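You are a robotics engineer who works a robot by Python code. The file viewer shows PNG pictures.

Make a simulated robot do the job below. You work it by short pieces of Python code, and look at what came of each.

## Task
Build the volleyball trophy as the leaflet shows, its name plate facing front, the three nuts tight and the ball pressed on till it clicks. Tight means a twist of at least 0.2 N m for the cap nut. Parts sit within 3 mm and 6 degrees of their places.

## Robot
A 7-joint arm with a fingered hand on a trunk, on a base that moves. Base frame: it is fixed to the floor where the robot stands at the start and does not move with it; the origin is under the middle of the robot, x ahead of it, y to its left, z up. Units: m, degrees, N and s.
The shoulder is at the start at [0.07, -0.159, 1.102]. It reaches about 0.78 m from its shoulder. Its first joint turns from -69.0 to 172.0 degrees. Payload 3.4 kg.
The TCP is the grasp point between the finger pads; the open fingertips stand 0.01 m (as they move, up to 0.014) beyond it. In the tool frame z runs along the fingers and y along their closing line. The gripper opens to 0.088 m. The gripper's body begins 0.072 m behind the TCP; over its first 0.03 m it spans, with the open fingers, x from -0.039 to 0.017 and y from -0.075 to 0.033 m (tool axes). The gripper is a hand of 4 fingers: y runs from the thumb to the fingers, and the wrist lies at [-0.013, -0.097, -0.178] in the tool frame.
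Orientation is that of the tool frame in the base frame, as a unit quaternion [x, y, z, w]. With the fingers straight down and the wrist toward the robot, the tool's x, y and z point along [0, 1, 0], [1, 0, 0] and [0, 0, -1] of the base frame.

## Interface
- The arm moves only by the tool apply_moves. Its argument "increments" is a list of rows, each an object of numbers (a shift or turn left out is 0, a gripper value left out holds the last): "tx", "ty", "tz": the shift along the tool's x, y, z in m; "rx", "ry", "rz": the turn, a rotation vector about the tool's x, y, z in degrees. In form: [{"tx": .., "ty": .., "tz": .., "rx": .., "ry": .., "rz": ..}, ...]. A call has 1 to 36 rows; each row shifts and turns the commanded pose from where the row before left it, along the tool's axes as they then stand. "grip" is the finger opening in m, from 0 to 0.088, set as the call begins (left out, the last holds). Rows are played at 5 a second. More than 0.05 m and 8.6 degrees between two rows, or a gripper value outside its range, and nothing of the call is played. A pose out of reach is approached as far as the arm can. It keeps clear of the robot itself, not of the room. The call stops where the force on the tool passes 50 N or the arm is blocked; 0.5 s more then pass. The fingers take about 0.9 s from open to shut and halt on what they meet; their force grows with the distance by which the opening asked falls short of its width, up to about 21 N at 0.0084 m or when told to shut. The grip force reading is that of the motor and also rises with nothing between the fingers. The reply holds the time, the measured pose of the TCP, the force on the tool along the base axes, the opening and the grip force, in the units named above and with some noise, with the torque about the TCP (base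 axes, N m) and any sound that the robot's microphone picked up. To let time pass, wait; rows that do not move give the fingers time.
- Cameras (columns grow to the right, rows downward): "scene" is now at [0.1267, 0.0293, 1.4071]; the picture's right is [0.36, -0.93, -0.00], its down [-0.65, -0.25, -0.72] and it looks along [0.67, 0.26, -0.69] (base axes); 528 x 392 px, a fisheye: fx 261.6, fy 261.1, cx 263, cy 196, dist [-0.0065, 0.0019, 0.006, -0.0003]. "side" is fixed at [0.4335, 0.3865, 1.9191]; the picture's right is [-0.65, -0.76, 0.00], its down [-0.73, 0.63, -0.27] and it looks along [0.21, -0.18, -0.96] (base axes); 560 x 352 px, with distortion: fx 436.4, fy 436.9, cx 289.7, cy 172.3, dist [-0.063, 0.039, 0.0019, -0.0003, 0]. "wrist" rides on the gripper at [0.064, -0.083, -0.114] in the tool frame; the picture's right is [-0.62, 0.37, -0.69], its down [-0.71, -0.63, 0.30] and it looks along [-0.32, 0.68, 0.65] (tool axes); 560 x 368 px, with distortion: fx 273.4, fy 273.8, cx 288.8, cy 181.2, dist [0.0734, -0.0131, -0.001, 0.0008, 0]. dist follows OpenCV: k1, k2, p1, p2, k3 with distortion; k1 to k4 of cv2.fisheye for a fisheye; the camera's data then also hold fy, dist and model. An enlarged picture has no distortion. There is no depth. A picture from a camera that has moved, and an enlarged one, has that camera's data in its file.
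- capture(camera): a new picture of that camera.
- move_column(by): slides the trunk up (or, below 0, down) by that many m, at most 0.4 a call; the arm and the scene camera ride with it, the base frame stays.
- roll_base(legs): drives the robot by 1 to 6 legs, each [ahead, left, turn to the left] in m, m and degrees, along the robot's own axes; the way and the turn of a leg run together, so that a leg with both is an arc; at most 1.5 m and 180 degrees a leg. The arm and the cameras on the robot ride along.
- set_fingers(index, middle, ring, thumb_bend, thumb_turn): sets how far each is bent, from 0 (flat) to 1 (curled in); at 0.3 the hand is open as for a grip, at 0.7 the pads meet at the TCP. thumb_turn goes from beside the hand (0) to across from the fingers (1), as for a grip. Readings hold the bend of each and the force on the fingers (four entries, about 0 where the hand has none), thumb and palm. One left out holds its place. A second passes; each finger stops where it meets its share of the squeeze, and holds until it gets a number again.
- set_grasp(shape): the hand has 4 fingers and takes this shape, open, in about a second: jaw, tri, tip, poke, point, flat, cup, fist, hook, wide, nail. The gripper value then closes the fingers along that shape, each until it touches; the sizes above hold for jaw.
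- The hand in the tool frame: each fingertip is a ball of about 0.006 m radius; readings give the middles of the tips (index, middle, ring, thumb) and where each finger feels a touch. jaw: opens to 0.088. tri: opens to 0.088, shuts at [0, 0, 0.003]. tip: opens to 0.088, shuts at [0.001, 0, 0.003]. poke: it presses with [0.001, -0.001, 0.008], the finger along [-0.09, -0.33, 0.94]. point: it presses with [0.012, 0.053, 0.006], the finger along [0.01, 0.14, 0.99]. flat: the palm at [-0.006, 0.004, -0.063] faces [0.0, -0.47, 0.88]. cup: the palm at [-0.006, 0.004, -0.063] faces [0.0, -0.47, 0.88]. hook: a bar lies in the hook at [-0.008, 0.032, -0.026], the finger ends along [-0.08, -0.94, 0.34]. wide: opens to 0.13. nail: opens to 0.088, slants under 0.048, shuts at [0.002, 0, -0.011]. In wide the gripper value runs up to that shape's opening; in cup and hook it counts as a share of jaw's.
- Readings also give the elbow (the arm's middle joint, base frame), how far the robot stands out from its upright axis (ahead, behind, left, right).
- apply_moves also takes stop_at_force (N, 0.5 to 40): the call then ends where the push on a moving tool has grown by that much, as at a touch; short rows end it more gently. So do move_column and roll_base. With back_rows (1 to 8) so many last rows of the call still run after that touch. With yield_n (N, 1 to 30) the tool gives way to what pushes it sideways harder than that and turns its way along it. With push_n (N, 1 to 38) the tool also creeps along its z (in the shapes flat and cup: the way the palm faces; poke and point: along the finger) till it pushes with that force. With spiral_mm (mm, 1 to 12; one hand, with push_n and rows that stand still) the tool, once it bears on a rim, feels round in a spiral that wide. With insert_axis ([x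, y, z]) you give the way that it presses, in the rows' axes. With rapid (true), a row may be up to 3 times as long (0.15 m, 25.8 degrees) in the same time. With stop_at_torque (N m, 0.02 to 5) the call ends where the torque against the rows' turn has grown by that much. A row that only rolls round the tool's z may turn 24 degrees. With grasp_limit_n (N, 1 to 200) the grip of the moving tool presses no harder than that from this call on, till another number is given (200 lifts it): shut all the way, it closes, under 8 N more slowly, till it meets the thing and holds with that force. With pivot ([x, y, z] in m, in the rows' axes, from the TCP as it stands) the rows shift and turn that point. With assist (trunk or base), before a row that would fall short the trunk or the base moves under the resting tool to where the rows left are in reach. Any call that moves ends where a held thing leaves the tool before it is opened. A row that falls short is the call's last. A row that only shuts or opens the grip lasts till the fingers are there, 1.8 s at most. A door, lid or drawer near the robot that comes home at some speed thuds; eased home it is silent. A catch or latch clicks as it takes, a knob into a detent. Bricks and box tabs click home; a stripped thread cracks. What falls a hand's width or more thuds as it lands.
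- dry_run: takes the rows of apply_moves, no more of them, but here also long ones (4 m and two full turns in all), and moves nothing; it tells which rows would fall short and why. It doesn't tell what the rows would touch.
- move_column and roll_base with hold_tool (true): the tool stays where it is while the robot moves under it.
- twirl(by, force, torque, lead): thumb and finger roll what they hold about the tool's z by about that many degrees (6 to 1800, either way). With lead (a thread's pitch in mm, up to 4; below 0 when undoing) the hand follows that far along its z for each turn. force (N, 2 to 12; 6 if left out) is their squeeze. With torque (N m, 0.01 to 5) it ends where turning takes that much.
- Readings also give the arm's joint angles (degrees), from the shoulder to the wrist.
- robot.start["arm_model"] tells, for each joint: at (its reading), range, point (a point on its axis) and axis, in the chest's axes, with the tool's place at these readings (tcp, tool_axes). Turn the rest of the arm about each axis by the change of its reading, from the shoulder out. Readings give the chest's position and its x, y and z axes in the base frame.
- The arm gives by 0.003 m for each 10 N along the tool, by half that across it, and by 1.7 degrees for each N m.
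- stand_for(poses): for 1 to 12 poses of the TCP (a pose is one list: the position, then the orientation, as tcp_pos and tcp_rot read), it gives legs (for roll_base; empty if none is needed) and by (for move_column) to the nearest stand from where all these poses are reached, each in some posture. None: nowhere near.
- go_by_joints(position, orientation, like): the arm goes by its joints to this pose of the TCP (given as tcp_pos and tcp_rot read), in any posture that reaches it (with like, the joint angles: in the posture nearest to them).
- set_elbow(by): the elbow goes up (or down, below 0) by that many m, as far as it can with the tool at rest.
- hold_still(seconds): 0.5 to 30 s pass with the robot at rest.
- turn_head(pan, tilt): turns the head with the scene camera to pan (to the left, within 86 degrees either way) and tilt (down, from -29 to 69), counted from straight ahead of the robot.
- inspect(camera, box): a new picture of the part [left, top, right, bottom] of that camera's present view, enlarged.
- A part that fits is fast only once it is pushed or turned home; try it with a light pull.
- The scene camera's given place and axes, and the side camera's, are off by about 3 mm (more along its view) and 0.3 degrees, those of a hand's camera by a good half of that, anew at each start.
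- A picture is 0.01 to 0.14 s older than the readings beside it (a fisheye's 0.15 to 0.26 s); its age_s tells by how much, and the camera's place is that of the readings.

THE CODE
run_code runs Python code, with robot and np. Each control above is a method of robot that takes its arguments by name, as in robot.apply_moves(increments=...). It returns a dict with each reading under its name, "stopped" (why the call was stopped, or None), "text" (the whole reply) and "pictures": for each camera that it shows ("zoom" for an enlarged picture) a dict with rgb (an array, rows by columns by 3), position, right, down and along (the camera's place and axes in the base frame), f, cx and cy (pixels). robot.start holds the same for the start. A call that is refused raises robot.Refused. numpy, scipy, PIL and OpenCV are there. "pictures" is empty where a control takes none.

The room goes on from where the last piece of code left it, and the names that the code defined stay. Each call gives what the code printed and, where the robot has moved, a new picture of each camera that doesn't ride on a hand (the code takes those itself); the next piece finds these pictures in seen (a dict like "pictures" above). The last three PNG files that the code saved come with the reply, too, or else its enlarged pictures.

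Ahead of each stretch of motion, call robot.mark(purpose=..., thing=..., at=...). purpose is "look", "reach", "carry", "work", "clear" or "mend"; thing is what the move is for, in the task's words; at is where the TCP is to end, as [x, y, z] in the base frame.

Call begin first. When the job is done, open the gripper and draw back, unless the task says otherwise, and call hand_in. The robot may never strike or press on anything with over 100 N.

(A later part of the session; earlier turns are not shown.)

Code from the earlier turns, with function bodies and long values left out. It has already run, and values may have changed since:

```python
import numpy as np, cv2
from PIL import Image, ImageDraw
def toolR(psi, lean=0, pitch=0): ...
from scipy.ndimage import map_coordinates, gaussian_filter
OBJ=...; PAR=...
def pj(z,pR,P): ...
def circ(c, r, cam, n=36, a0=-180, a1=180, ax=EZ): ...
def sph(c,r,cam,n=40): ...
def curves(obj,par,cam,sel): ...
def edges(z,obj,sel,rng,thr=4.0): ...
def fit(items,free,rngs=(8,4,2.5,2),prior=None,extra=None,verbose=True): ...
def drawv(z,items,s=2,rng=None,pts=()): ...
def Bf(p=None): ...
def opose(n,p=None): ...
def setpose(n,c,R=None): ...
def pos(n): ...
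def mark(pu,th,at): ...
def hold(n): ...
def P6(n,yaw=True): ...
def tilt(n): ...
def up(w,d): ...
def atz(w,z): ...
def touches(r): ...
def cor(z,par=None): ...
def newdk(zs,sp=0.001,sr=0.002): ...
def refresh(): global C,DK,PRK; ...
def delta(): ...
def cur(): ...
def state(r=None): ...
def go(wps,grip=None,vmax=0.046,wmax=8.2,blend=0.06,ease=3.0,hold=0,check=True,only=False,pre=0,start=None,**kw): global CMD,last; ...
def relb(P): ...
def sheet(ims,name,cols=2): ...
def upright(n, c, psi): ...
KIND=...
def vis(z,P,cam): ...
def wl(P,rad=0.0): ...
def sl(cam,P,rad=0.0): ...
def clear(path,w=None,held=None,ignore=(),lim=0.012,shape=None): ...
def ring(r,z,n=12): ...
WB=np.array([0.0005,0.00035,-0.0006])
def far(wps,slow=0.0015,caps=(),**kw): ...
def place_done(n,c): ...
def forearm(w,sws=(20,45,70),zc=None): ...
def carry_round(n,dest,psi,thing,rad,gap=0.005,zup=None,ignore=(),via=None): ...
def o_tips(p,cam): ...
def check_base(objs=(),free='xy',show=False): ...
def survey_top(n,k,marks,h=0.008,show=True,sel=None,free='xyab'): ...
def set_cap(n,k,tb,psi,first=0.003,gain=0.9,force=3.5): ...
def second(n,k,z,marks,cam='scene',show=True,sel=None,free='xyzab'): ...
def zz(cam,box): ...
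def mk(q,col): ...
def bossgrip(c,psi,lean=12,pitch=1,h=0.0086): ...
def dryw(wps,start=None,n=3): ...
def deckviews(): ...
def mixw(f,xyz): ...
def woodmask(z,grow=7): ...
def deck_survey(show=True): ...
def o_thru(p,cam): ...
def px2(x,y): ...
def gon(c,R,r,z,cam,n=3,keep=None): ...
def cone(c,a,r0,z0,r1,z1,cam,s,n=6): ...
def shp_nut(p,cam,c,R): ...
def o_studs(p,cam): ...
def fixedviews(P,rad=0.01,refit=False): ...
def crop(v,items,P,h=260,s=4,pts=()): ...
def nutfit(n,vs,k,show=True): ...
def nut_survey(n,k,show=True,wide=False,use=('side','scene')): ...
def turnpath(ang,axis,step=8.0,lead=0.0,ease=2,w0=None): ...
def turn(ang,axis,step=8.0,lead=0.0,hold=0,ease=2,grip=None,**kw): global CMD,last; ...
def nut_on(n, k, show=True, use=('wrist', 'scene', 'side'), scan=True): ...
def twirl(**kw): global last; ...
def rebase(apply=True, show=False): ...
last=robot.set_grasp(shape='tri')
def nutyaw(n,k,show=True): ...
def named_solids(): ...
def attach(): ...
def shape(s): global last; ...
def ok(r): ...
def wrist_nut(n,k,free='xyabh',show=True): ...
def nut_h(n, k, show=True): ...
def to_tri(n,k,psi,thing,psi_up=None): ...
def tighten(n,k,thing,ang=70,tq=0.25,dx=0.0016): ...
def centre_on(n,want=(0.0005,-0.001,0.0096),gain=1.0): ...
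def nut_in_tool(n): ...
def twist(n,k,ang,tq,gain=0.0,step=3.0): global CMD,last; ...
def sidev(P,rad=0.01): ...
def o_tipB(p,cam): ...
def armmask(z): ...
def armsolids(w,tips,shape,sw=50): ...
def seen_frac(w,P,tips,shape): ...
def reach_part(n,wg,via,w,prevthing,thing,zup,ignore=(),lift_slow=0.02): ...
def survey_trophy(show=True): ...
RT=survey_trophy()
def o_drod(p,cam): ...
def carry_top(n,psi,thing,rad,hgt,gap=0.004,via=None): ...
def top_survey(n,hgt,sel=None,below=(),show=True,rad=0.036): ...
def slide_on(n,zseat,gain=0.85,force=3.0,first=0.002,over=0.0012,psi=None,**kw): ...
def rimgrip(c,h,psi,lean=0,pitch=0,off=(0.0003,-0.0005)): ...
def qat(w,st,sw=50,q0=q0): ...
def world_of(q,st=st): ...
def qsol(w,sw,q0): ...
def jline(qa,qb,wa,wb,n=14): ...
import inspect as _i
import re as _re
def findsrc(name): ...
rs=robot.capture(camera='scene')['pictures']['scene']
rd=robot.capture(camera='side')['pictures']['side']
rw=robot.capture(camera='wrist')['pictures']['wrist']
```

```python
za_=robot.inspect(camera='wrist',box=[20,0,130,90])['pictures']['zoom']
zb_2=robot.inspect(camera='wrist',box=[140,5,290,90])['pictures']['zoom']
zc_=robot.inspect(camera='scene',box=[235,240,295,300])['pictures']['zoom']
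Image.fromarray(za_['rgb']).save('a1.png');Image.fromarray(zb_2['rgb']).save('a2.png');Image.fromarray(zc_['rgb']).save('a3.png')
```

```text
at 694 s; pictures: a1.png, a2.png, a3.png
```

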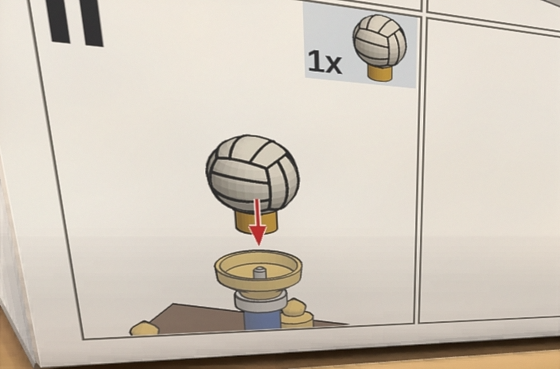

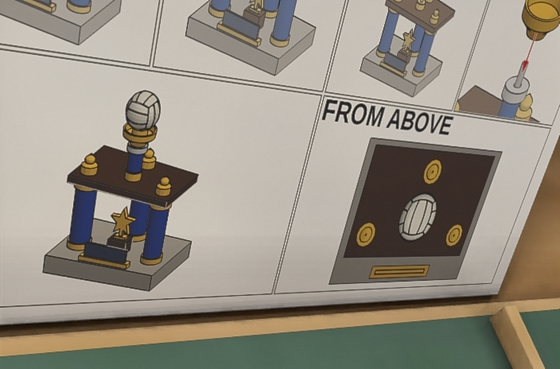

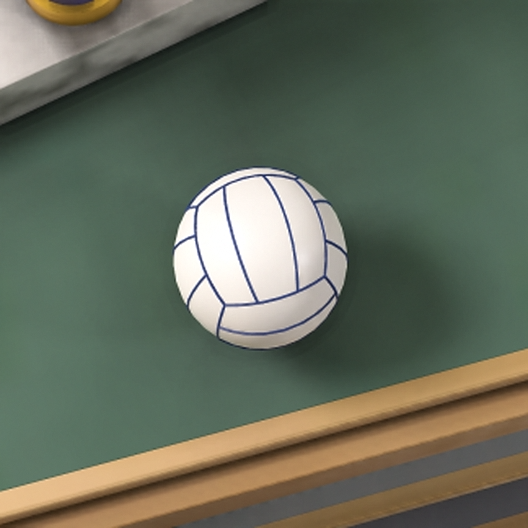

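```python
za_=robot.inspect(camera='wrist',box=[218,28,288,82])['pictures']['zoom']
zb_2=robot.inspect(camera='wrist',box=[145,15,215,80])['pictures']['zoom']
zc_=robot.inspect(camera='wrist',box=[205,325,295,368])['pictures']['zoom']
Image.fromarray(za_['rgb']).resize((za_['rgb'].shape[1]*2,za_['rgb'].shape[0]*2),Image.LANCZOS).save('a1.png');Image.fromarray(zb_2['rgb']).resize((zb_2['rgb'].shape[1]*2,zb_2['rgb'].shape[0]*2),Image.LANCZOS).save('a2.png');Image.fromarray(zc_['rgb']).save('a3.png')
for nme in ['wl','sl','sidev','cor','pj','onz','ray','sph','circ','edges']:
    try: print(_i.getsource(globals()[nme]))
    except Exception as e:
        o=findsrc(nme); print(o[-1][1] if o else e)
```

```text
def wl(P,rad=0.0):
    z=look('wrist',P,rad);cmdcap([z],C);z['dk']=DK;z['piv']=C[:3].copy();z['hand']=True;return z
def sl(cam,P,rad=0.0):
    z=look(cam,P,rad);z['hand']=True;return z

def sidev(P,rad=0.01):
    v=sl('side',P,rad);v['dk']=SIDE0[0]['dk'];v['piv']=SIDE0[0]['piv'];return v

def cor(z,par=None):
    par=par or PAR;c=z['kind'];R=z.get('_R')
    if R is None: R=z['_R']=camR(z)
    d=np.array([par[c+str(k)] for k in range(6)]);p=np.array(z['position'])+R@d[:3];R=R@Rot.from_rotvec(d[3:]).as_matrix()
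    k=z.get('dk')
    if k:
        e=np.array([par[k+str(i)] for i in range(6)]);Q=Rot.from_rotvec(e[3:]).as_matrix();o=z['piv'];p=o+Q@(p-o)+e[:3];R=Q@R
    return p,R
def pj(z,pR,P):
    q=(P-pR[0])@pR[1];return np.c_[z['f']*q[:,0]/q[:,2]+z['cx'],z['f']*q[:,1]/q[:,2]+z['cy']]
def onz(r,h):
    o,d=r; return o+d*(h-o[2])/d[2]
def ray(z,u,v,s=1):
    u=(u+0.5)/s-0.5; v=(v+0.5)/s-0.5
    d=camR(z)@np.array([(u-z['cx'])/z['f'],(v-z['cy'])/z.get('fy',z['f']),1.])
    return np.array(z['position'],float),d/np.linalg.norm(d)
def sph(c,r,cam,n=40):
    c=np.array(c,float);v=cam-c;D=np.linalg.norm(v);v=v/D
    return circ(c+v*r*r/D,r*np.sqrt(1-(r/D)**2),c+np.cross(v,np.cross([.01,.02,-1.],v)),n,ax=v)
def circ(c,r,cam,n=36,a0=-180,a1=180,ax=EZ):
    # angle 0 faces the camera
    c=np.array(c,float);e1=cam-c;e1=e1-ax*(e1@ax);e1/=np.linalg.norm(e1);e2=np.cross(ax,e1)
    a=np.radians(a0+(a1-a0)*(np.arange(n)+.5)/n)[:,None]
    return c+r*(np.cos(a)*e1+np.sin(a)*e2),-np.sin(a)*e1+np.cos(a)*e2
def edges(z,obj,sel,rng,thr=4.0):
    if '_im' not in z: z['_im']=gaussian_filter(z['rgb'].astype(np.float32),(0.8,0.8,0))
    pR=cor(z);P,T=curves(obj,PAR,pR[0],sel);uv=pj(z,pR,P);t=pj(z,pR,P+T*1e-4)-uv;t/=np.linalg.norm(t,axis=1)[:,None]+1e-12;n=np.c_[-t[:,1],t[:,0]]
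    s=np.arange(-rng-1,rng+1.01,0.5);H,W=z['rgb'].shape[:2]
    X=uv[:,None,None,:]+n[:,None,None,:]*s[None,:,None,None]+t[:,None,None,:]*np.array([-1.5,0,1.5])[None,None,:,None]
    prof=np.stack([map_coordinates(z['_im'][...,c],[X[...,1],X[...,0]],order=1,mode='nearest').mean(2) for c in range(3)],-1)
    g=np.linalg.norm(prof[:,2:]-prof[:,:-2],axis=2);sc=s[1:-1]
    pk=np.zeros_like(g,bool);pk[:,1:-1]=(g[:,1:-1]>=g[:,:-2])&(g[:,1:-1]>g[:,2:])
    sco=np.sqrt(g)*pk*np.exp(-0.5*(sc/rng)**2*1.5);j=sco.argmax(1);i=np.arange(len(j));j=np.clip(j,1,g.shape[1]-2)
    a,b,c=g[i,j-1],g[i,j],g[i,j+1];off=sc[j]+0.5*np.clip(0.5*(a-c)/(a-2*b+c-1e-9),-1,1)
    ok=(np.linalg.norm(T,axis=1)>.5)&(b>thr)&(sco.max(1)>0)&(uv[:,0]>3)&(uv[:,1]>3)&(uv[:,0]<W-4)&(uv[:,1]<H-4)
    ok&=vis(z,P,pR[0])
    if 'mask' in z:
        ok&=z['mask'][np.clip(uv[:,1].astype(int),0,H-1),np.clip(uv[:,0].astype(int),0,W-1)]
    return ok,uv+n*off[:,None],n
at 694 s; pictures: a1.png, a2.png, a3.png
```

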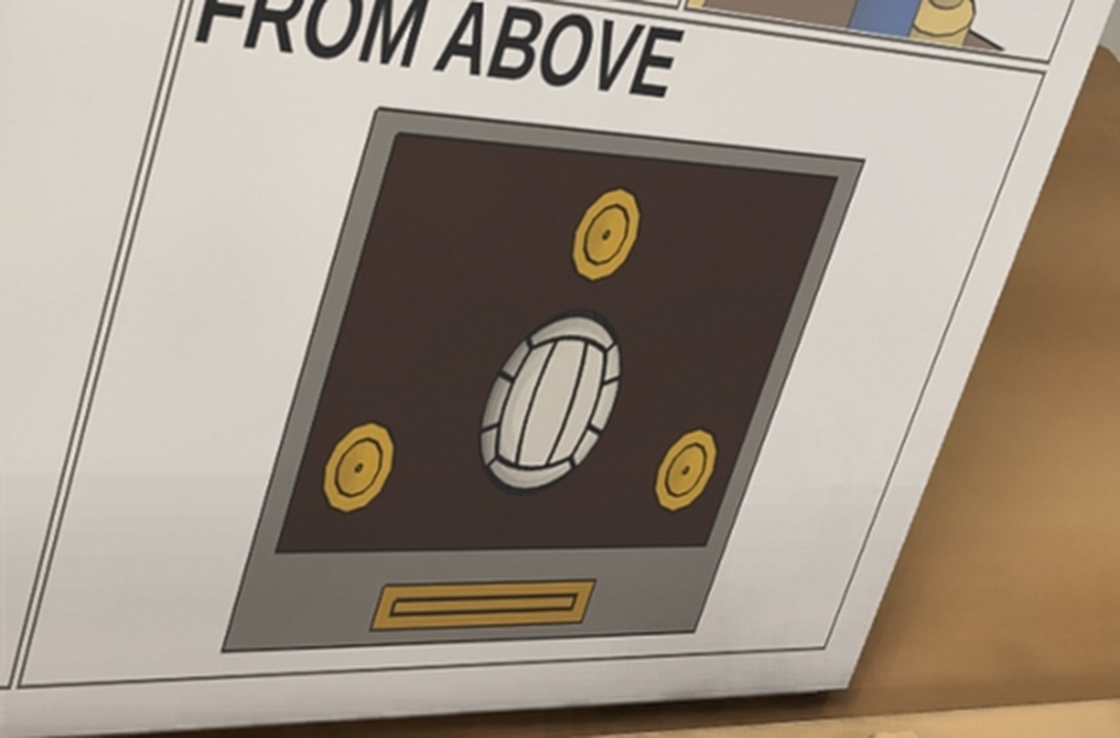

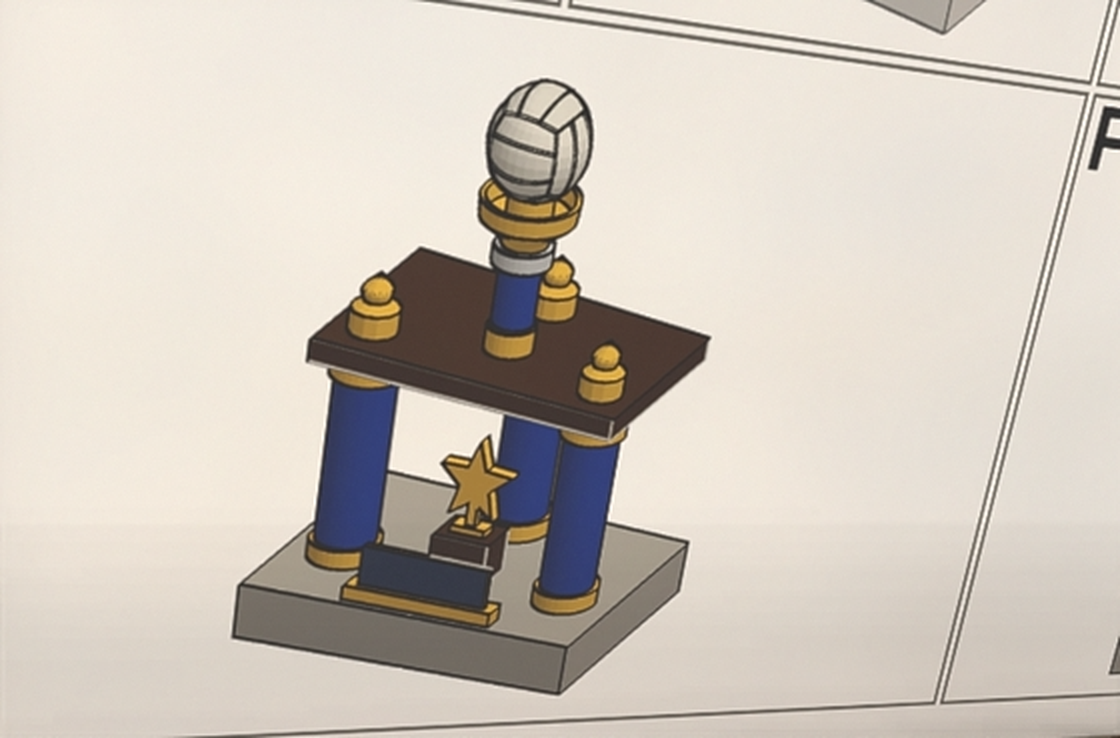

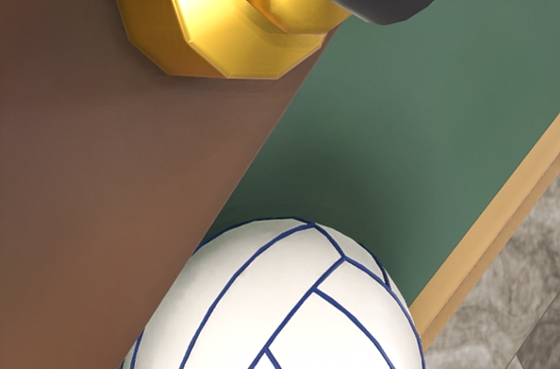

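```python
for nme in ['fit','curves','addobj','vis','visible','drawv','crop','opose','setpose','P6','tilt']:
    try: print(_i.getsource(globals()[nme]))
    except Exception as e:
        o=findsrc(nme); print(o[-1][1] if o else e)
```

```text
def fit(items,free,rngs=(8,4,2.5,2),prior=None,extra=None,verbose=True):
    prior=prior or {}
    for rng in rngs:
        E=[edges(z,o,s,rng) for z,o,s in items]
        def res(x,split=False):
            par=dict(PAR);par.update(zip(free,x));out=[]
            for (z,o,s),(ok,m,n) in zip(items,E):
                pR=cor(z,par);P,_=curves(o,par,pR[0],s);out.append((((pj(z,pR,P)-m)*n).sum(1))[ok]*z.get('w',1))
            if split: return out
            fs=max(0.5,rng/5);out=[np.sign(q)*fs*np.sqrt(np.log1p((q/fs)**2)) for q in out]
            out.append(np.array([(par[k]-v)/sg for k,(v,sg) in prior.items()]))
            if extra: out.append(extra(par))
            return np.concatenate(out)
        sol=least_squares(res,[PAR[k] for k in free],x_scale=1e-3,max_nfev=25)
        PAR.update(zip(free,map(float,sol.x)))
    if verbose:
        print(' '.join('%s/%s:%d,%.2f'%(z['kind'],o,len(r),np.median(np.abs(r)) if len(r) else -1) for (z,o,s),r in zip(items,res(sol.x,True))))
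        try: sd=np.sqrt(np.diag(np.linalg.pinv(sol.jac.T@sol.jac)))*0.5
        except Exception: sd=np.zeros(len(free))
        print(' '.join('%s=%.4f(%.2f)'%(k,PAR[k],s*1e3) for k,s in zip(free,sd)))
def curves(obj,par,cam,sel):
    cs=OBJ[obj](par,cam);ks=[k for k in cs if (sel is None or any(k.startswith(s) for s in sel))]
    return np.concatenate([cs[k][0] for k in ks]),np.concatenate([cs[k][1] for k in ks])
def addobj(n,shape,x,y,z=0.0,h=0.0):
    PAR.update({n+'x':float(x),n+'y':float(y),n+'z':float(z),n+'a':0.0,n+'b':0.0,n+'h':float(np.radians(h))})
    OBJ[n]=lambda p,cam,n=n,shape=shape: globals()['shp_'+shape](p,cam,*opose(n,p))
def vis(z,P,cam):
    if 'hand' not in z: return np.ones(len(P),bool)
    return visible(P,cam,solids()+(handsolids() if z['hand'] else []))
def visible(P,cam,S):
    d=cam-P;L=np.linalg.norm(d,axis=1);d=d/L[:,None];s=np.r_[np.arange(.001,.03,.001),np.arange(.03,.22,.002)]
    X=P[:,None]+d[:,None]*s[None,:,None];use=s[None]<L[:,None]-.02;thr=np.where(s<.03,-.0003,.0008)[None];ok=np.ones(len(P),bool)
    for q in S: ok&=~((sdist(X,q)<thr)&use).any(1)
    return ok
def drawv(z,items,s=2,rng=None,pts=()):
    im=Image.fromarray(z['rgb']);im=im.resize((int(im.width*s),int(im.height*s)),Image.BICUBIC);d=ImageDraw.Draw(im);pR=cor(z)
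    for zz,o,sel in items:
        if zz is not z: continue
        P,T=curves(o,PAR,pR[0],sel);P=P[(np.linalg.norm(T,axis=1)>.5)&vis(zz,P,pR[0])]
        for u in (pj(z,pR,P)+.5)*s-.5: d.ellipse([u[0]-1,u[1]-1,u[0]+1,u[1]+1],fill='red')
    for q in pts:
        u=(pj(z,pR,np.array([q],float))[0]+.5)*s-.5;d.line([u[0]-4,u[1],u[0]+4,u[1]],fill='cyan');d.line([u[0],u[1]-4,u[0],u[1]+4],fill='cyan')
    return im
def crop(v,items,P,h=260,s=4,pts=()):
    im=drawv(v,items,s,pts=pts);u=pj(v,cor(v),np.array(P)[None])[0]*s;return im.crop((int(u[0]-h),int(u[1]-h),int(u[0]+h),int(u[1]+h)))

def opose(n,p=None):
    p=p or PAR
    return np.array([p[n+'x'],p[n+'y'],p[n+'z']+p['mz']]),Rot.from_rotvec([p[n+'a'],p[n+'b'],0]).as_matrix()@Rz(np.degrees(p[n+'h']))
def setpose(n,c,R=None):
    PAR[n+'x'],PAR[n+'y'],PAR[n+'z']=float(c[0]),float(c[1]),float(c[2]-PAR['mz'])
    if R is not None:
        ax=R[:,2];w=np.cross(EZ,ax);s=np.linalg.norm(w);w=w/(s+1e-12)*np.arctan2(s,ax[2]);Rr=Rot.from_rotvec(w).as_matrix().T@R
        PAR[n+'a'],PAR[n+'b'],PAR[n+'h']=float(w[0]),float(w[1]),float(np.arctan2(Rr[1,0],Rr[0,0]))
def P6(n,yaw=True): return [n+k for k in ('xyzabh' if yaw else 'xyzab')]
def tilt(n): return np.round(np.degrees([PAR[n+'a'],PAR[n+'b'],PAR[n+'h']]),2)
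at 694 s; pictures: none, as the robot has not moved
```

```python
PAR.setdefault('v_q',0.30);PAR.setdefault('v_e',0.0001)
def _seams(q):
    L=[]
    for s1 in (-1,1):
        for s2 in (-1,1):
            L+=[((-1,s1,s2),(1,s1,s2)),((s1,-1,s2),(s1,1,s2)),((s1,s2,-1),(s1,s2,1))]
            L+=[((s1,-1,s2*q),(s1,1,s2*q)),((s2*q,s1,-1),(s2*q,s1,1))]
        L+=[((-1,s1*q,1),(1,s1*q,1))]
    return np.array(L,float)
_ts=np.array([.07,.15,.23,.44,.5,.56,.77,.85,.93])
def shp_ball(p,cam,c,R):
    a=R[:,2];o=c+a*p['v_h'];L=_seams(p['v_q']);D=L[:,1]-L[:,0]
    X=(L[:,0,None]+D[:,None]*_ts[None,:,None]).reshape(-1,3);T=np.repeat(D,len(_ts),0);X/=np.linalg.norm(X,axis=1)[:,None];T=T-X*(T*X).sum(1)[:,None];T/=np.linalg.norm(T,axis=1)[:,None]
    low=X[:,2]<-0.88;X=X@R.T;T=T@R.T;P=o+X*(p['v_r']+p['v_e']);v=cam-P;v/=np.linalg.norm(v,axis=1)[:,None];T=T*(((v*X).sum(1)>0.35)&~low)[:,None]
    return dict(sph=sph(o,p['v_r'],cam,60),bot=circ(c,p['v_s'],cam,20,-75,75,a),stem=sil_(c,a,p['v_s'],0.001,0.014,cam),seam=(P,T+1e-9))
def sil_(c,a,r,z0,z1,cam,n=8):
    e1=cam-c;e1=e1-a*(e1@a);d=np.linalg.norm(e1);e1/=d;e2=np.cross(a,e1);k=r/d;P=[]
    for s in (-1,1): P+=[c+r*(k*e1+s*np.sqrt(1-k*k)*e2)+a*h for h in np.linspace(z0,z1,n)]
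    return np.array(P),np.tile(a,(2*n,1))
if 'edges_old' not in globals(): edges_old=edges
def edges(z,obj,sel,rng,thr=4.0):
    if not(sel and 'seam' in sel): return edges_old(z,obj,sel,rng,thr)
    if '_rd' not in z:
        g=z['rgb'][...,0].astype(np.float32);z['_rd']=(gaussian_filter(g,4.0)-gaussian_filter(g,1.0));z['_br']=gaussian_filter(z['rgb'].astype(np.float32).min(2),5.0)
    pR=cor(z);P,T=curves(obj,PAR,pR[0],sel);uv=pj(z,pR,P);t=pj(z,pR,P+T*1e-4)-uv;t/=np.linalg.norm(t,axis=1)[:,None]+1e-12;n=np.c_[-t[:,1],t[:,0]]
    s=np.arange(-rng-1,rng+1.01,0.5);H,W=z['rgb'].shape[:2]
    X=uv[:,None,None,:]+n[:,None,None,:]*s[None,:,None,None]+t[:,None,None,:]*np.array([-1.5,0,1.5])[None,None,:,None]
    g=map_coordinates(z['_rd'],[X[...,1],X[...,0]],order=1,mode='nearest').mean(2)
    pk=np.zeros_like(g,bool);pk[:,1:-1]=(g[:,1:-1]>=g[:,:-2])&(g[:,1:-1]>g[:,2:])
    sco=np.sqrt(np.clip(g,0,None))*pk*np.exp(-0.5*(s/rng)**2*1.5);j=np.clip(sco.argmax(1),1,len(s)-2);i=np.arange(len(j))
    a,b,c=g[i,j-1],g[i,j],g[i,j+1];off=s[j]+0.5*np.clip(0.5*(a-c)/(a-2*b+c-1e-9),-1,1)
    ok=(np.linalg.norm(T,axis=1)>.5)&(b>6)&(sco.max(1)>0)&(uv[:,0]>3)&(uv[:,1]>3)&(uv[:,0]<W-4)&(uv[:,1]<H-4)
    Pv=P+(pR[0]-P)/np.linalg.norm(pR[0]-P,axis=1)[:,None]*0.001
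    ok&=vis(z,Pv,pR[0])
    return ok,uv+n*off[:,None],n
place_done('cup',np.array([0.7185,0.4609,pos('cup')[2]]))
print(KIND.get('ball'),[ (n,s) for n,s in named_solids() if n in('ball','cup')])
PAR['ballh']=np.radians(10)
cB_=lambda: pos('ball')+opose('ball')[1][:,2]*PAR['v_h']
sB=sl('scene',cB_(),0.03);sT=sl('scene',Bf()[0]+[0,0,.1],0.14)
prs=newdk([sB,sT],0.0008,0.0006)
sw=armmask(dict(sT));sw['hand']=False
fit([(sw,'deck',['top','bot','v']),(sT,'base',['top']),(sT,'nut1',['top','bot'])],list(prs),rngs=(4,2.5),prior=prs,verbose=False)
b0=pos('ball').copy()
its=[(sB,'ball',['sph'])]
fit(its,['ballx','bally'],rngs=(8,4,2.5))
its=[(sB,'ball',['sph']),(sB,'ball',['seam'])]
fit(its,['ballx','bally','ballh','v_q'],rngs=(10,6,4,2.5))
print(pos('ball')-b0,tilt('ball'))
drawv(sB,its,2).save('a.png')
```

```text
None [('cup', ('c', array([0.7185, 0.4609, 1.022 ]), array([[1., 0., 0.],
       [0., 1., 0.],
       [0., 0., 1.]]), 0.011, 0, 0.004)), ('cup', ('c', array([0.7185, 0.4609, 1.022 ]), array([[1., 0., 0.],
       [0., 1., 0.],
       [0., 0., 1.]]), 0.01, 0, 0.005)), ('ball', ('c', array([0.5598, 0.3889, 0.8122]), array([[1., 0., 0.],
       [0., 1., 0.],
       [0., 0., 1.]]), 0.011974220404345638, 0, 0.02)), ('ball', ('k', array([0.5598, 0.3889, 0.8561]), array([0.5598, 0.389 , 0.8561]), 0.027699146486069418)), ('cup', ('c', array([0.7185, 0.4609, 1.022 ]), array([[1., 0., 0.],
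       [0., 1., 0.],
       [0., 0., 1.]]), 0.02793637045205577, 0.012, 0.02307882116056114))]
scene/ball:60,0.13
ballx=0.5596(0.05) bally=0.3893(0.04)
scene/ball:60,0.13 scene/ball:76,0.05
ballx=0.5596(0.03) bally=0.3893(0.03) ballh=0.1740(2.31) v_q=0.3298(2.04)
[-0.0002  0.0003  0.    ] [0.   0.   9.97]
at 694 s; pictures: a.png
```

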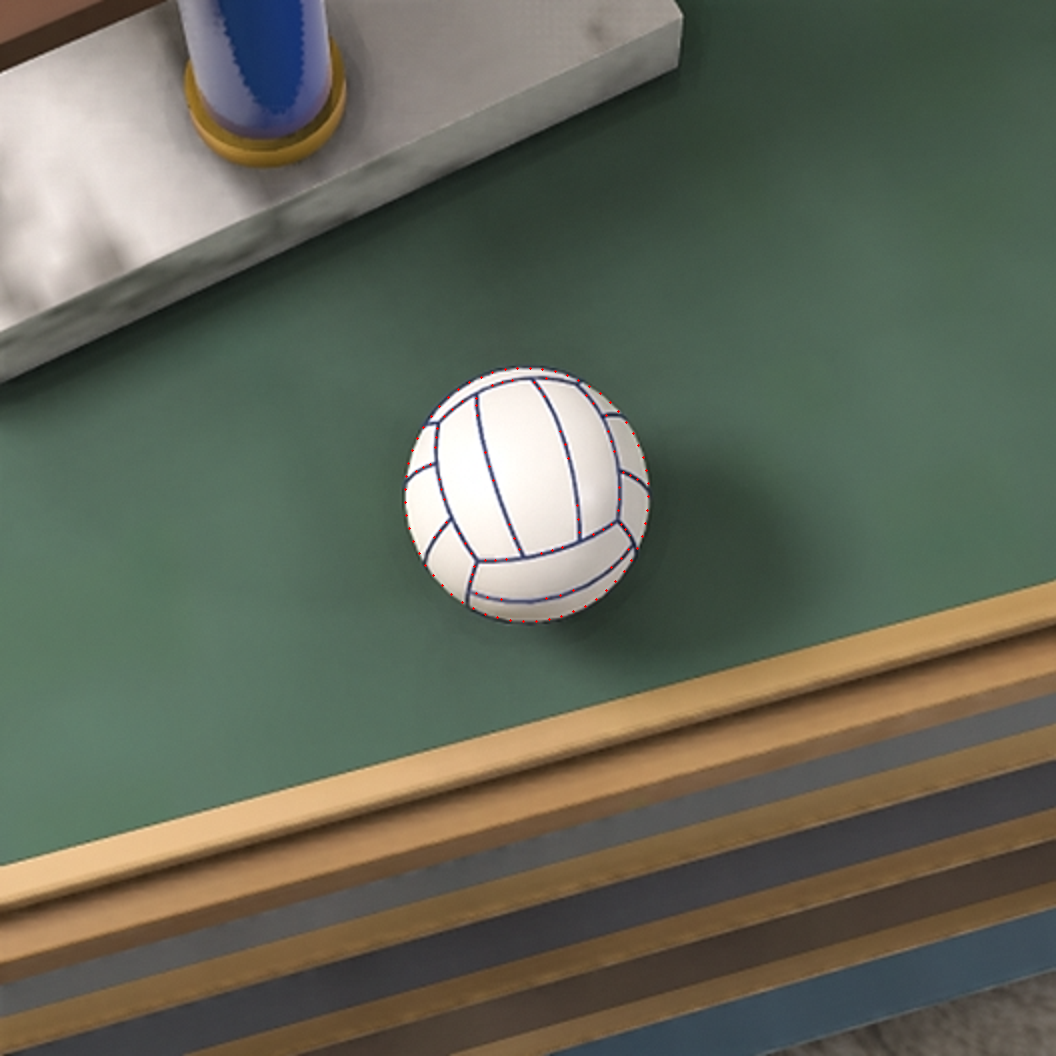

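```python
PAR['v_q']=1/3
print(last['shape'],last['gripper_width'],last['fingertips'],last.get('elbow'),last.get('joints',None))
print([k for k in last.keys()])
for psi in (-40,-50,-60,-70.7,-80):
    wg=rimgrip(pos('ball'),PAR['v_h']+0.0025,psi)
    w0=C.copy();a=atz(w0,1.075);a[4:]=0
    via=[np.r_[0.60,0.40,1.06,(psi+w0[3])/2,0,0],up(wg,0.11)]
    print(psi,np.round(wg,4));print('  ',dryw([a]+via+[wg])[:330].replace('\n',' | '))
    clear([via[0],via[1],wg],0.074,ignore=('ball',),lim=0.04,shape='tri')
    print('   forearm',forearm(wg))
```

```text
tri 0.0441 [[0.007, 0.0262, 0.0029], [-0.0068, 0.0264, 0.0026], [-0.0213, -0.0035, -0.0563], [-0.0004, -0.0305, 0.0029]] [0.5074, 0.3604, 1.3965] None
['stopped', 'text', 'time', 'tcp_pos', 'tcp_rot', 'contact_force', 'mean force', 'ft_torque', 'gripper_width', 'finger_force', 'shape', 'bend', 'finger forces', 'fingertips', 'touch', 'joint angles', 'elbow', "joints allow a turn about the tool's z of", 'trunk travel left (down, up)', 'robot x, y, heading', 'stands out', 'chest position', 'chest axes', 'head pan, tilt', 'stopped in row 15', 'pictures']
-40 [  0.5598   0.3887   0.8616 -40.       0.       0.    ]
   every row is in reach
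   clearance: free (2 rows)
   wrist dist 0.277 forearm ['20:deck 138', '45:deck 138', '70:deck 138']
   forearm None
-50 [  0.5597   0.3887   0.8616 -50.       0.       0.    ]
   every row is in reach
   clearance: free (2 rows)
   wrist dist 0.291 forearm ['20:deck 125', '45:deck 125', '70:deck 125']
   forearm None
-60 [  0.5596   0.3887   0.8616 -60.       0.       0.    ]
   every row is in reach
   clearance: deck-camera 37mm@2.0 (2 rows)
   wrist dist 0.306 forearm ['20:deck 111', '45:deck 111', '70:deck 111']
   forearm None
-70.7 [  0.5595   0.3887   0.8616 -70.7      0.       0.    ]
   every row is in reach
   clearance: deck-camera 21mm@2.0 (2 rows)
   wrist dist 0.321 forearm ['20:deck 96', '45:deck 96', '70:deck 96']
   forearm None
-80 [  0.5594   0.3887   0.8616 -80.       0.       0.    ]
   every row is in reach
   clearance: deck-camera 10mm@2.0 (2 rows)
   wrist dist 0.333 forearm ['20:deck 83', '45:deck 83', '70:deck 83']
   forearm None
at 694 s; pictures: scene, side
```

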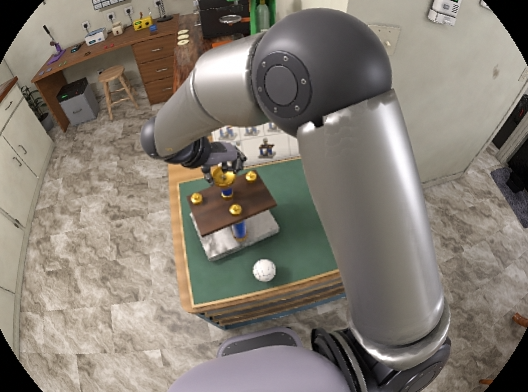

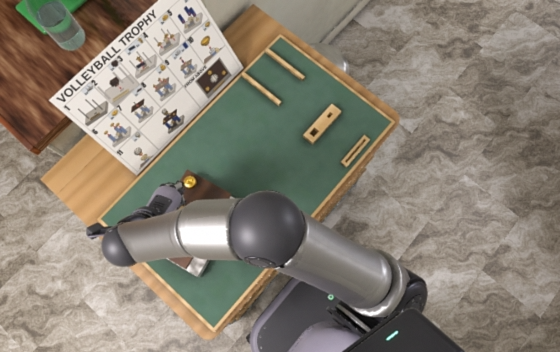

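```python
psiB=-66.
wg=rimgrip(pos('ball'),PAR['v_h']+0.002,psiB)
w0=C+np.r_[WB,0,0,0];a=atz(w0,1.075);a[4:]=0
via=[np.r_[0.585,0.396,1.055,-64,0,0]]
wp=[a]+via+[up(wg,0.05),wg];kw=dict(blend=[0.02,0.08,0.022],caps=[(up(w0,0.015),0.014)],slow=0.002)
path=far(wp,only=True,**kw);print(np.round(np.array(path)[:,:4],3))
res=clear(path[1:],0.074,lim=0.04,ignore=('ball',))
```

```text
15 every row is in reach
[[  0.719   0.459   1.043 -59.67 ]
 [  0.719   0.459   1.046 -59.67 ]
 [  0.719   0.459   1.054 -59.67 ]
 [  0.717   0.458   1.066 -59.744]
 [  0.698   0.449   1.072 -60.34 ]
 [  0.668   0.435   1.067 -61.312]
 [  0.629   0.417   1.059 -62.612]
 [  0.595   0.401   1.035 -63.872]
 [  0.575   0.393   0.996 -64.805]
 [  0.567   0.391   0.952 -65.434]
 [  0.561   0.389   0.913 -65.908]
 [  0.56    0.389   0.89  -66.   ]
 [  0.56    0.389   0.876 -66.   ]
 [  0.56    0.389   0.868 -66.   ]
 [  0.56    0.389   0.864 -66.   ]
 [  0.56    0.389   0.861 -66.   ]]
   clearance: spacer-thumb 37mm@0.0, washer-thumb 26mm@0.0, cup-thumb 6mm@0.0, deck-camera 27mm@14.0, deckrod-ring 28mm@0.0 (14 rows)
at 694 s; pictures: scene, side
```

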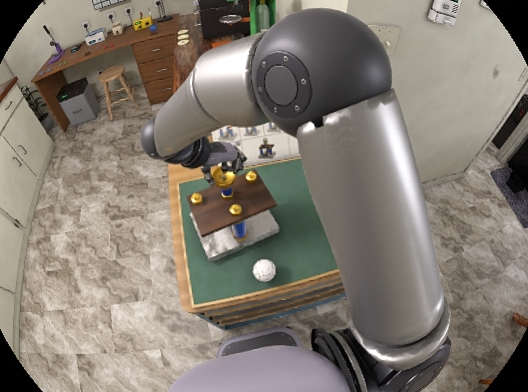

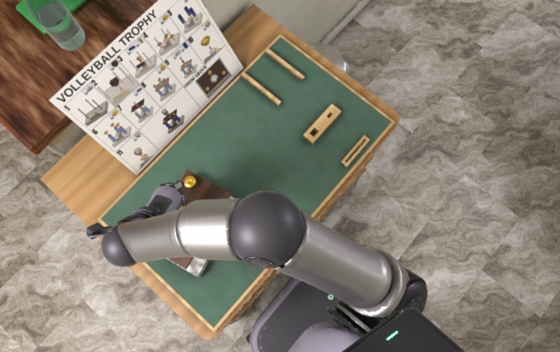

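```python
mark('clear','cup',a);mark('reach','ball',wg)
r=ok(far(wp,grip=0.076,pre=2,hold=1,**kw))
print(last['fingertips'],touches(last),last['joint angles'])
zB=wl(cB_()-[0,0,0.008],0.042)
Image.fromarray(zB['rgb']).save('raw.png')
sv0={k:PAR[k] for k in P6('ball')}
its=[(zB,'ball',['sph','bot','stem']),(zB,'ball',['seam'])]
drawv(zB,its,2).save('a.png')
```

```text
18 rows t=698.9 cmd [0.5592 0.3885 0.8616] [-66.   0.  -0.] F [0.1, 0.7, 0.4] T [0.01, -0.02, -0.03] w 0.0764 gf 0.1 q [118, -9, 33, 126, 94, 61, 10] []
[[0.0071, 0.0433, 0.0034], [-0.0082, 0.0434, 0.0031], [-0.0215, -0.0066, -0.0472], [0.0003, -0.0453, 0.0035]] None [118.4, -9.2, 32.9, 125.5, 93.9, 60.6, 9.5]
at 699 s; pictures: scene, side, raw.png, a.png
```

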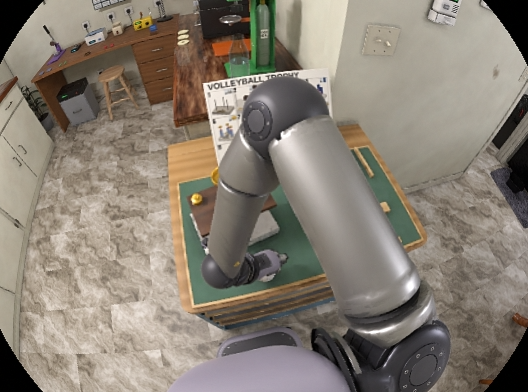

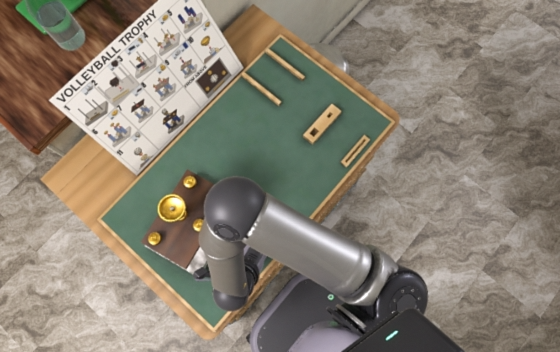

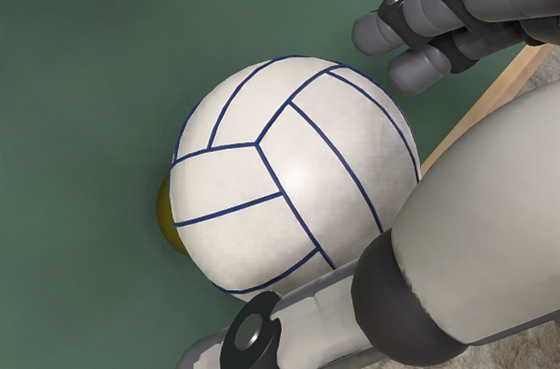

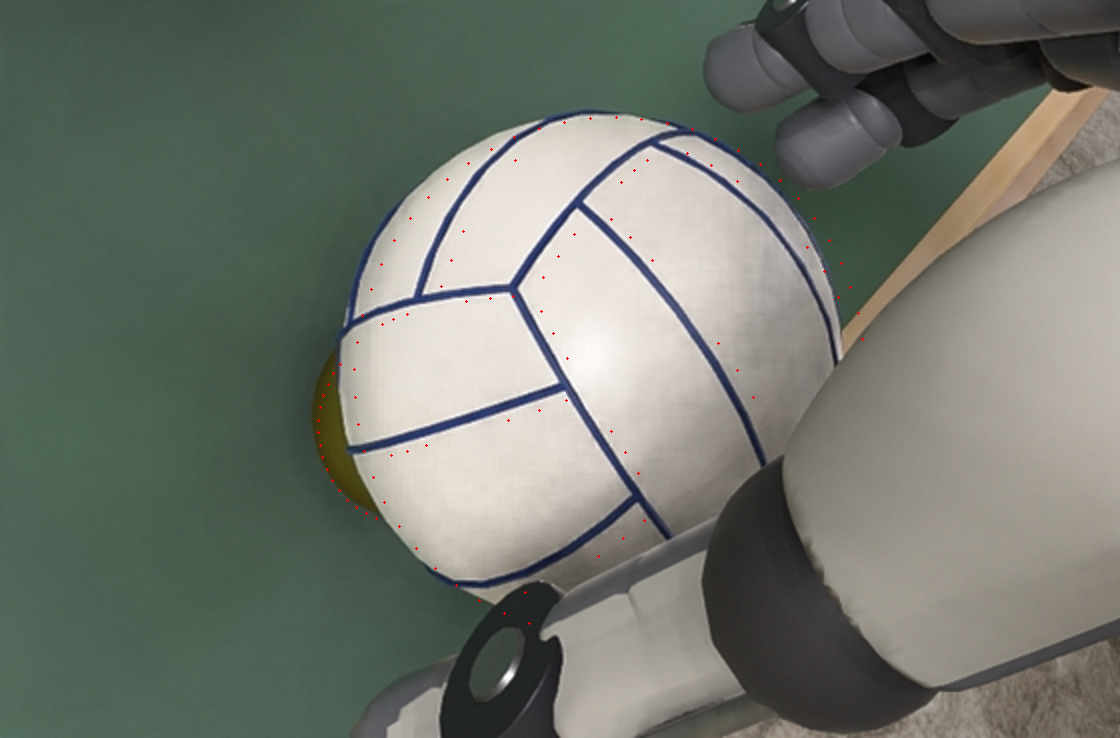

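```python
its=[(zB,'ball',['sph']),(zB,'ball',['bot']),(zB,'ball',['seam'])]
vh0,vr0=PAR['v_h'],PAR['v_r']
fit([(zB,'ball',['sph']),(zB,'ball',['seam'])],['ballx','bally','v_h'],rngs=(16,10,5,3))
fit(its,['ballx','bally','v_h','ballh','v_s','v_r'],rngs=(6,4,2.5),prior={'v_r':(vr0,0.0005),'v_s':(0.012,0.0005)})
print('wrist only',pos('ball'),PAR['v_h'],PAR['v_r'],PAR['v_s'],tilt('ball'))
its2=its+[(sB,'ball',['sph']),(sB,'ball',['seam'])]
pr={**PRK,**prs,'v_s':(0.012,0.0005)}
ls=[(sw,'deck',['top','bot','v']),(sT,'base',['top']),(sT,'nut1',['top','bot'])]
sw['hand']=False;sB['hand']=False;sT['hand']=False
fit(its2+ls,['ballx','bally','v_h','ballh','v_s','v_r','v_e']+list(PRK)+list(prs),rngs=(4,2.5,2),prior=pr)
p,R=cur();print('centre in tool',np.round(R.T@(cB_()-p)*1e3,2),'delta',np.round(delta()*1e3,2))
sheet([drawv(zB,its2,1.5),crop(sB,its2,cB_(),h=276,s=3.2)],'a.png')
```

```text
wrist/ball:42,0.24 wrist/ball:45,0.15
ballx=0.5609(0.02) bally=0.3887(0.07) v_h=0.0408(0.09)
wrist/ball:42,0.20 wrist/ball:14,0.19 wrist/ball:45,0.15
ballx=0.5611(0.05) bally=0.3894(0.22) v_h=0.0415(0.27) ballh=0.1756(1.64) v_s=0.0122(0.20) v_r=0.0275(0.06)
wrist only [0.5611 0.3894 0.8122] 0.04154982406578761 0.027526342449675775 0.01218941356489707 [ 0.    0.   10.06]
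wrist/ball:42,0.21 wrist/ball:14,0.23 wrist/ball:45,0.18 scene/ball:60,0.14 scene/ball:76,0.11 scene/deck:49,0.06 scene/base:38,0.13 scene/nut1:39,0.18
ballx=0.5605(0.11) bally=0.3892(0.07) v_h=0.0414(0.29) ballh=0.1747(1.42) v_s=0.0125(0.16) v_r=0.0278(0.03) v_e=0.0001(0.03) e196_0=0.0001(0.12) e196_1=0.0010(0.13) e196_2=0.0002(0.26) e196_3=-0.0000(0.56) e196_4=0.0004(0.56) e196_5=-0.0000(0.59) e195_0=0.0003(0.11) e195_1=0.0005(0.04) e195_2=-0.0003(0.19) e195_3=-0.0002(0.27) e195_4=-0.0002(0.28) e195_5=0.0000(0.27)
centre in tool [0.96 0.78 8.24] delta [ 0.08  0.96  0.17 -0.02  0.38 -0.04]
at 699 s; pictures: a.png
```

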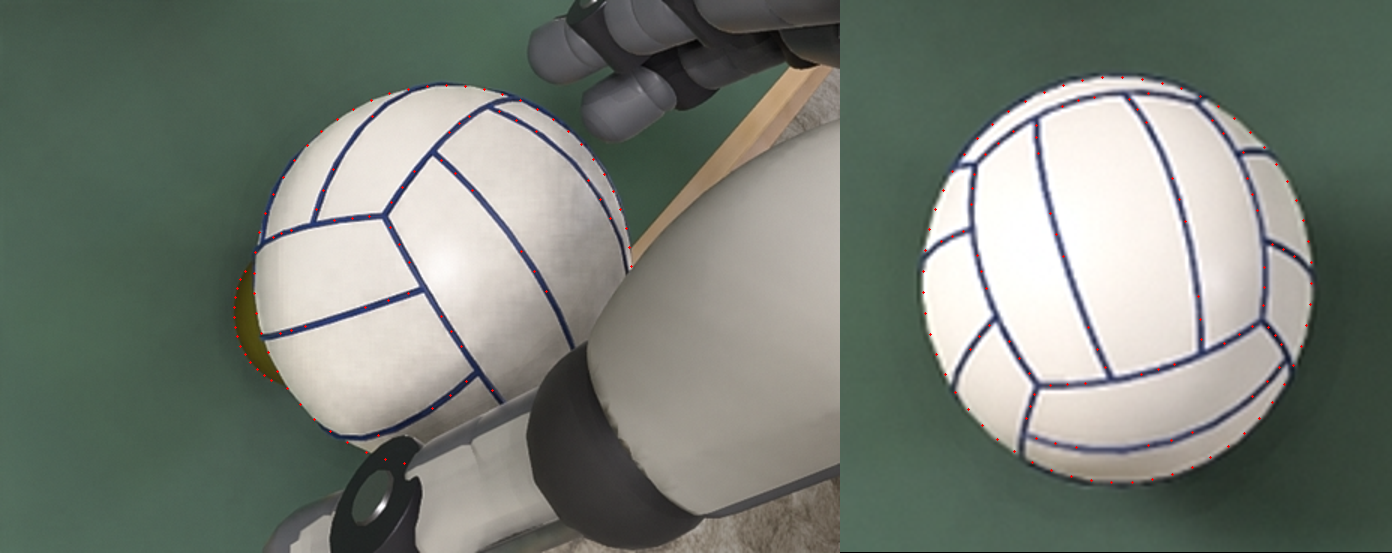

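```python
Rg=toolR(psiB,0,0);wg2=np.r_[cB_()-Rg@[0.0001,-0.0006,0.0045],psiB,0,0];print(wg2-state())
mark('reach','ball',wg2)
e=delta();r=ok(go([wg2],grip=0,grasp_limit_n=14,ease=0,hold=5,check=False))
for i in range(6): PAR[DK+str(i)]=float(e[i])
print(last['fingertips'],touches(last),last['finger forces'])
def ballfit(z,more=(),verbose=True):
    its=[(z,'ball',['sph']),(z,'ball',['bot']),(z,'ball',['seam'])]+list(more)
    c0=cB_().copy();ks=P6('ball');pr={k:(PAR[k],0.003 if k[-1] in 'xyz' else 0.2) for k in ks}
    fit([its[0],its[2]],ks,rngs=(14,8,4),prior=pr,verbose=False);fit(its,ks,rngs=(3,2.5),prior=pr,verbose=verbose)
    p,R=cur();print('centre moved',np.round((cB_()-c0)*1e3,2),'centre in tool',np.round(R.T@(cB_()-p)*1e3,2),'tilt',tilt('ball'),'foot',np.round(pos('ball'),4));return its
zB2=wl(cB_()-[0,0,0.008],0.042);its=ballfit(zB2);hold('ball')
drawv(zB2,its,2).save('a.png')
```

```text
[ 0.0013 -0.0009 -0.0037 -0.0049  0.0203 -0.0076]
6 rows t=700.6 cmd [0.5606 0.3876 0.8576] [-66.   0.  -0.] F [-0.4, -0.3, -0.4] T [0.01, -0.03, 0.0] w 0.0494 gf 14.1 q [118, -9, 32, 125, 93, 60, 10] ['mean force: [0.12, -0.11, 0.2]']
[[0.007, 0.0291, 0.0031], [-0.0072, 0.0301, 0.0035], [-0.0213, -0.0062, -0.0499], [0.0005, -0.0334, 0.003]] [[0.0062, 0.024, 0.0036], [-0.0063, 0.0254, 0.0044], None, [0.0002, -0.0288, 0.0021]] [7.1, 6.0, 0.0, 0.1, 13.2, 0.1]
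wrist/ball:34,0.23 wrist/ball:14,0.20 wrist/ball:40,0.12
ballx=0.5597(0.07) bally=0.3896(0.08) ballz=0.0001(0.12) balla=-0.0063(1.01) ballb=-0.0069(1.38) ballh=0.1844(1.80)
centre moved [-1.02  0.68  0.06] centre in tool [-0.63 -1.71  4.18] tilt [-0.36 -0.4  10.57] foot [0.5597 0.3896 0.8123]
at 701 s; pictures: scene, side, a.png
```

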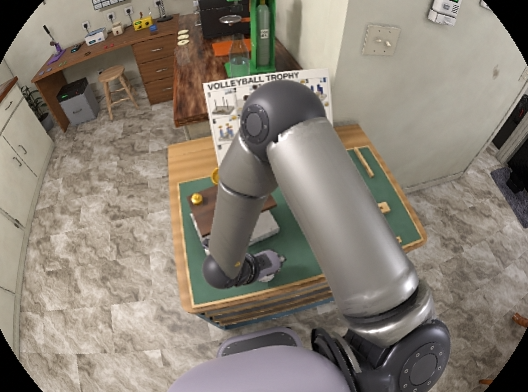

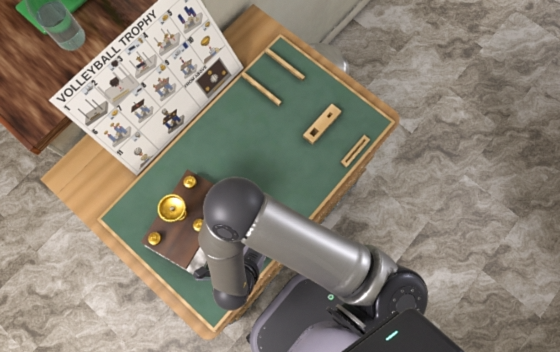

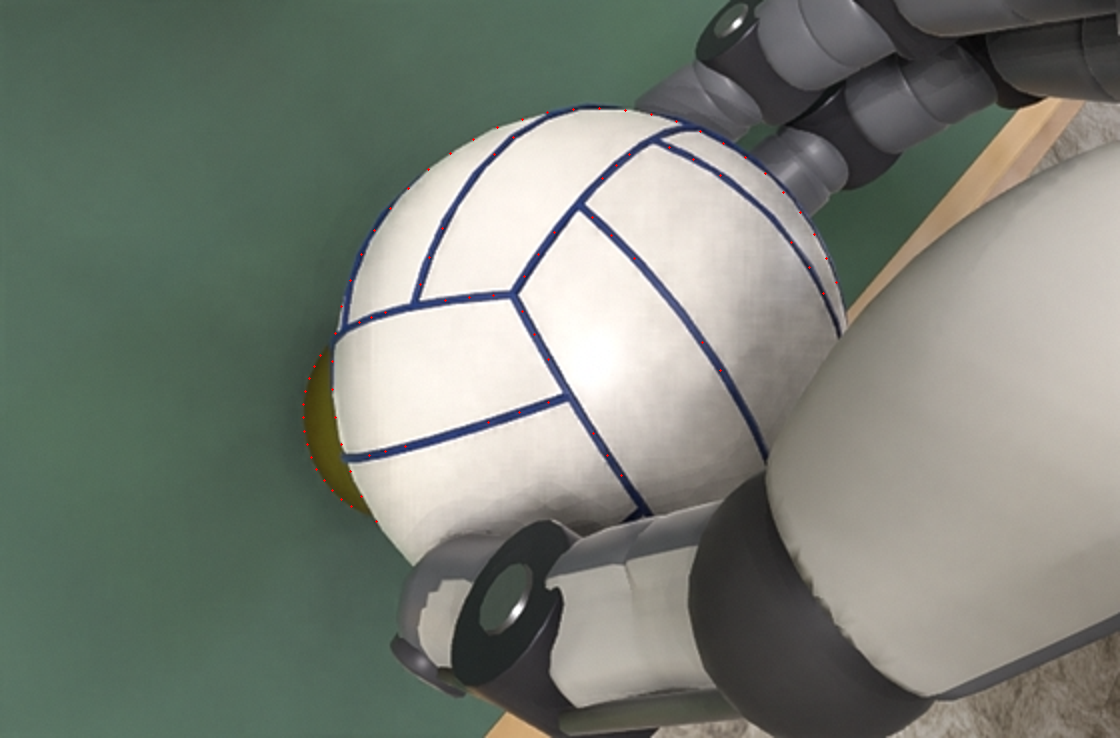

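```python
vC=sidev(pos('cup')+[0,0,0.01],0.03);vD=sidev(pos('deck'),0.12)
pk=newdk([vC,vD],0.002,0.001)
for q in (vC,vD): q['hand']=True
ls=[(vD,'deck',['top'])]+[(vD,m,['top']) for m in ('nut2','nut3')]
fit(ls,list(pk),rngs=(6,4,2.5),prior=pk)
c0=pos('cup').copy()
itc=[(vC,'cup',['top','inner'])]
fit(itc,['cupx','cupy'],rngs=(6,4,2.5));print('cup moved',np.round((pos('cup')-c0)*1e3,2),'rel RT',relb(pos('cup')-RT))
setpose('cup',c0,np.eye(3))
crop(vC,itc,pos('cup')+[0,0,.02],h=330,s=4,pts=[RT]).save('a.png')
psiP=psiB+(20.7-tilt('ball')[2]);wt=upright('ball',RT,psiP);w0=state();print(psiP,wt)
wp=[up(w0,0.10),atz(w0+0.22*(wt-w0),wt[2]+0.005),atz(w0+0.98*(wt-w0),wt[2]+0.035),up(wt,0.005)]
kw=dict(blend=[0.05,0.08,0.025],ease=4,vmax=0.044,slow=0.0015)
path=far(wp,only=True,**kw);print(np.round(np.array(path)[:,:4],3))
hp_=ring(0.0125,0)+ring(0.02,0.022)+ring(0.028,0.041)
res=clear(path[:-2],held=('ball',hp_),lim=0.04)
```

```text
side/deck:48,0.23 side/nut2:30,0.12 side/nut3:30,0.19
e198_0=-0.0002(0.17) e198_1=0.0000(0.09) e198_2=0.0000(0.46) e198_3=0.0000(0.49) e198_4=-0.0001(0.50) e198_5=-0.0002(0.43)
side/cup:88,0.08
cupx=0.7182(0.03) cupy=0.4611(0.03)
cup moved [-0.3   0.24  0.  ] rel RT [ -0.1    0.55 -20.27]
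-55.870000000000005 [  0.72     0.4596   1.0878 -55.87    -0.2171   0.5005]
15 every row is in reach
[[  0.561   0.388   0.857 -65.989]
 [  0.561   0.388   0.863 -65.989]
 [  0.561   0.388   0.879 -65.989]
 [  0.561   0.388   0.906 -65.99 ]
 [  0.563   0.389   0.945 -65.881]
 [  0.569   0.392   0.988 -65.464]
 [  0.58    0.397   1.03  -64.788]
 [  0.598   0.405   1.069 -63.628]
 [  0.629   0.419   1.097 -61.677]
 [  0.667   0.436   1.11  -59.259]
 [  0.696   0.449   1.118 -57.371]
 [  0.713   0.457   1.114 -56.308]
 [  0.718   0.459   1.105 -55.982]
 [  0.719   0.459   1.098 -55.908]
 [  0.72    0.459   1.095 -55.884]
 [  0.72    0.46    1.093 -55.87 ]]
   clearance: washer-held 32mm@13.0, cup-held 8mm@13.0, deck-camera 25mm@0.0, deckrod-held 14mm@13.0 (13 rows)
at 701 s; pictures: scene, side, a.png
```

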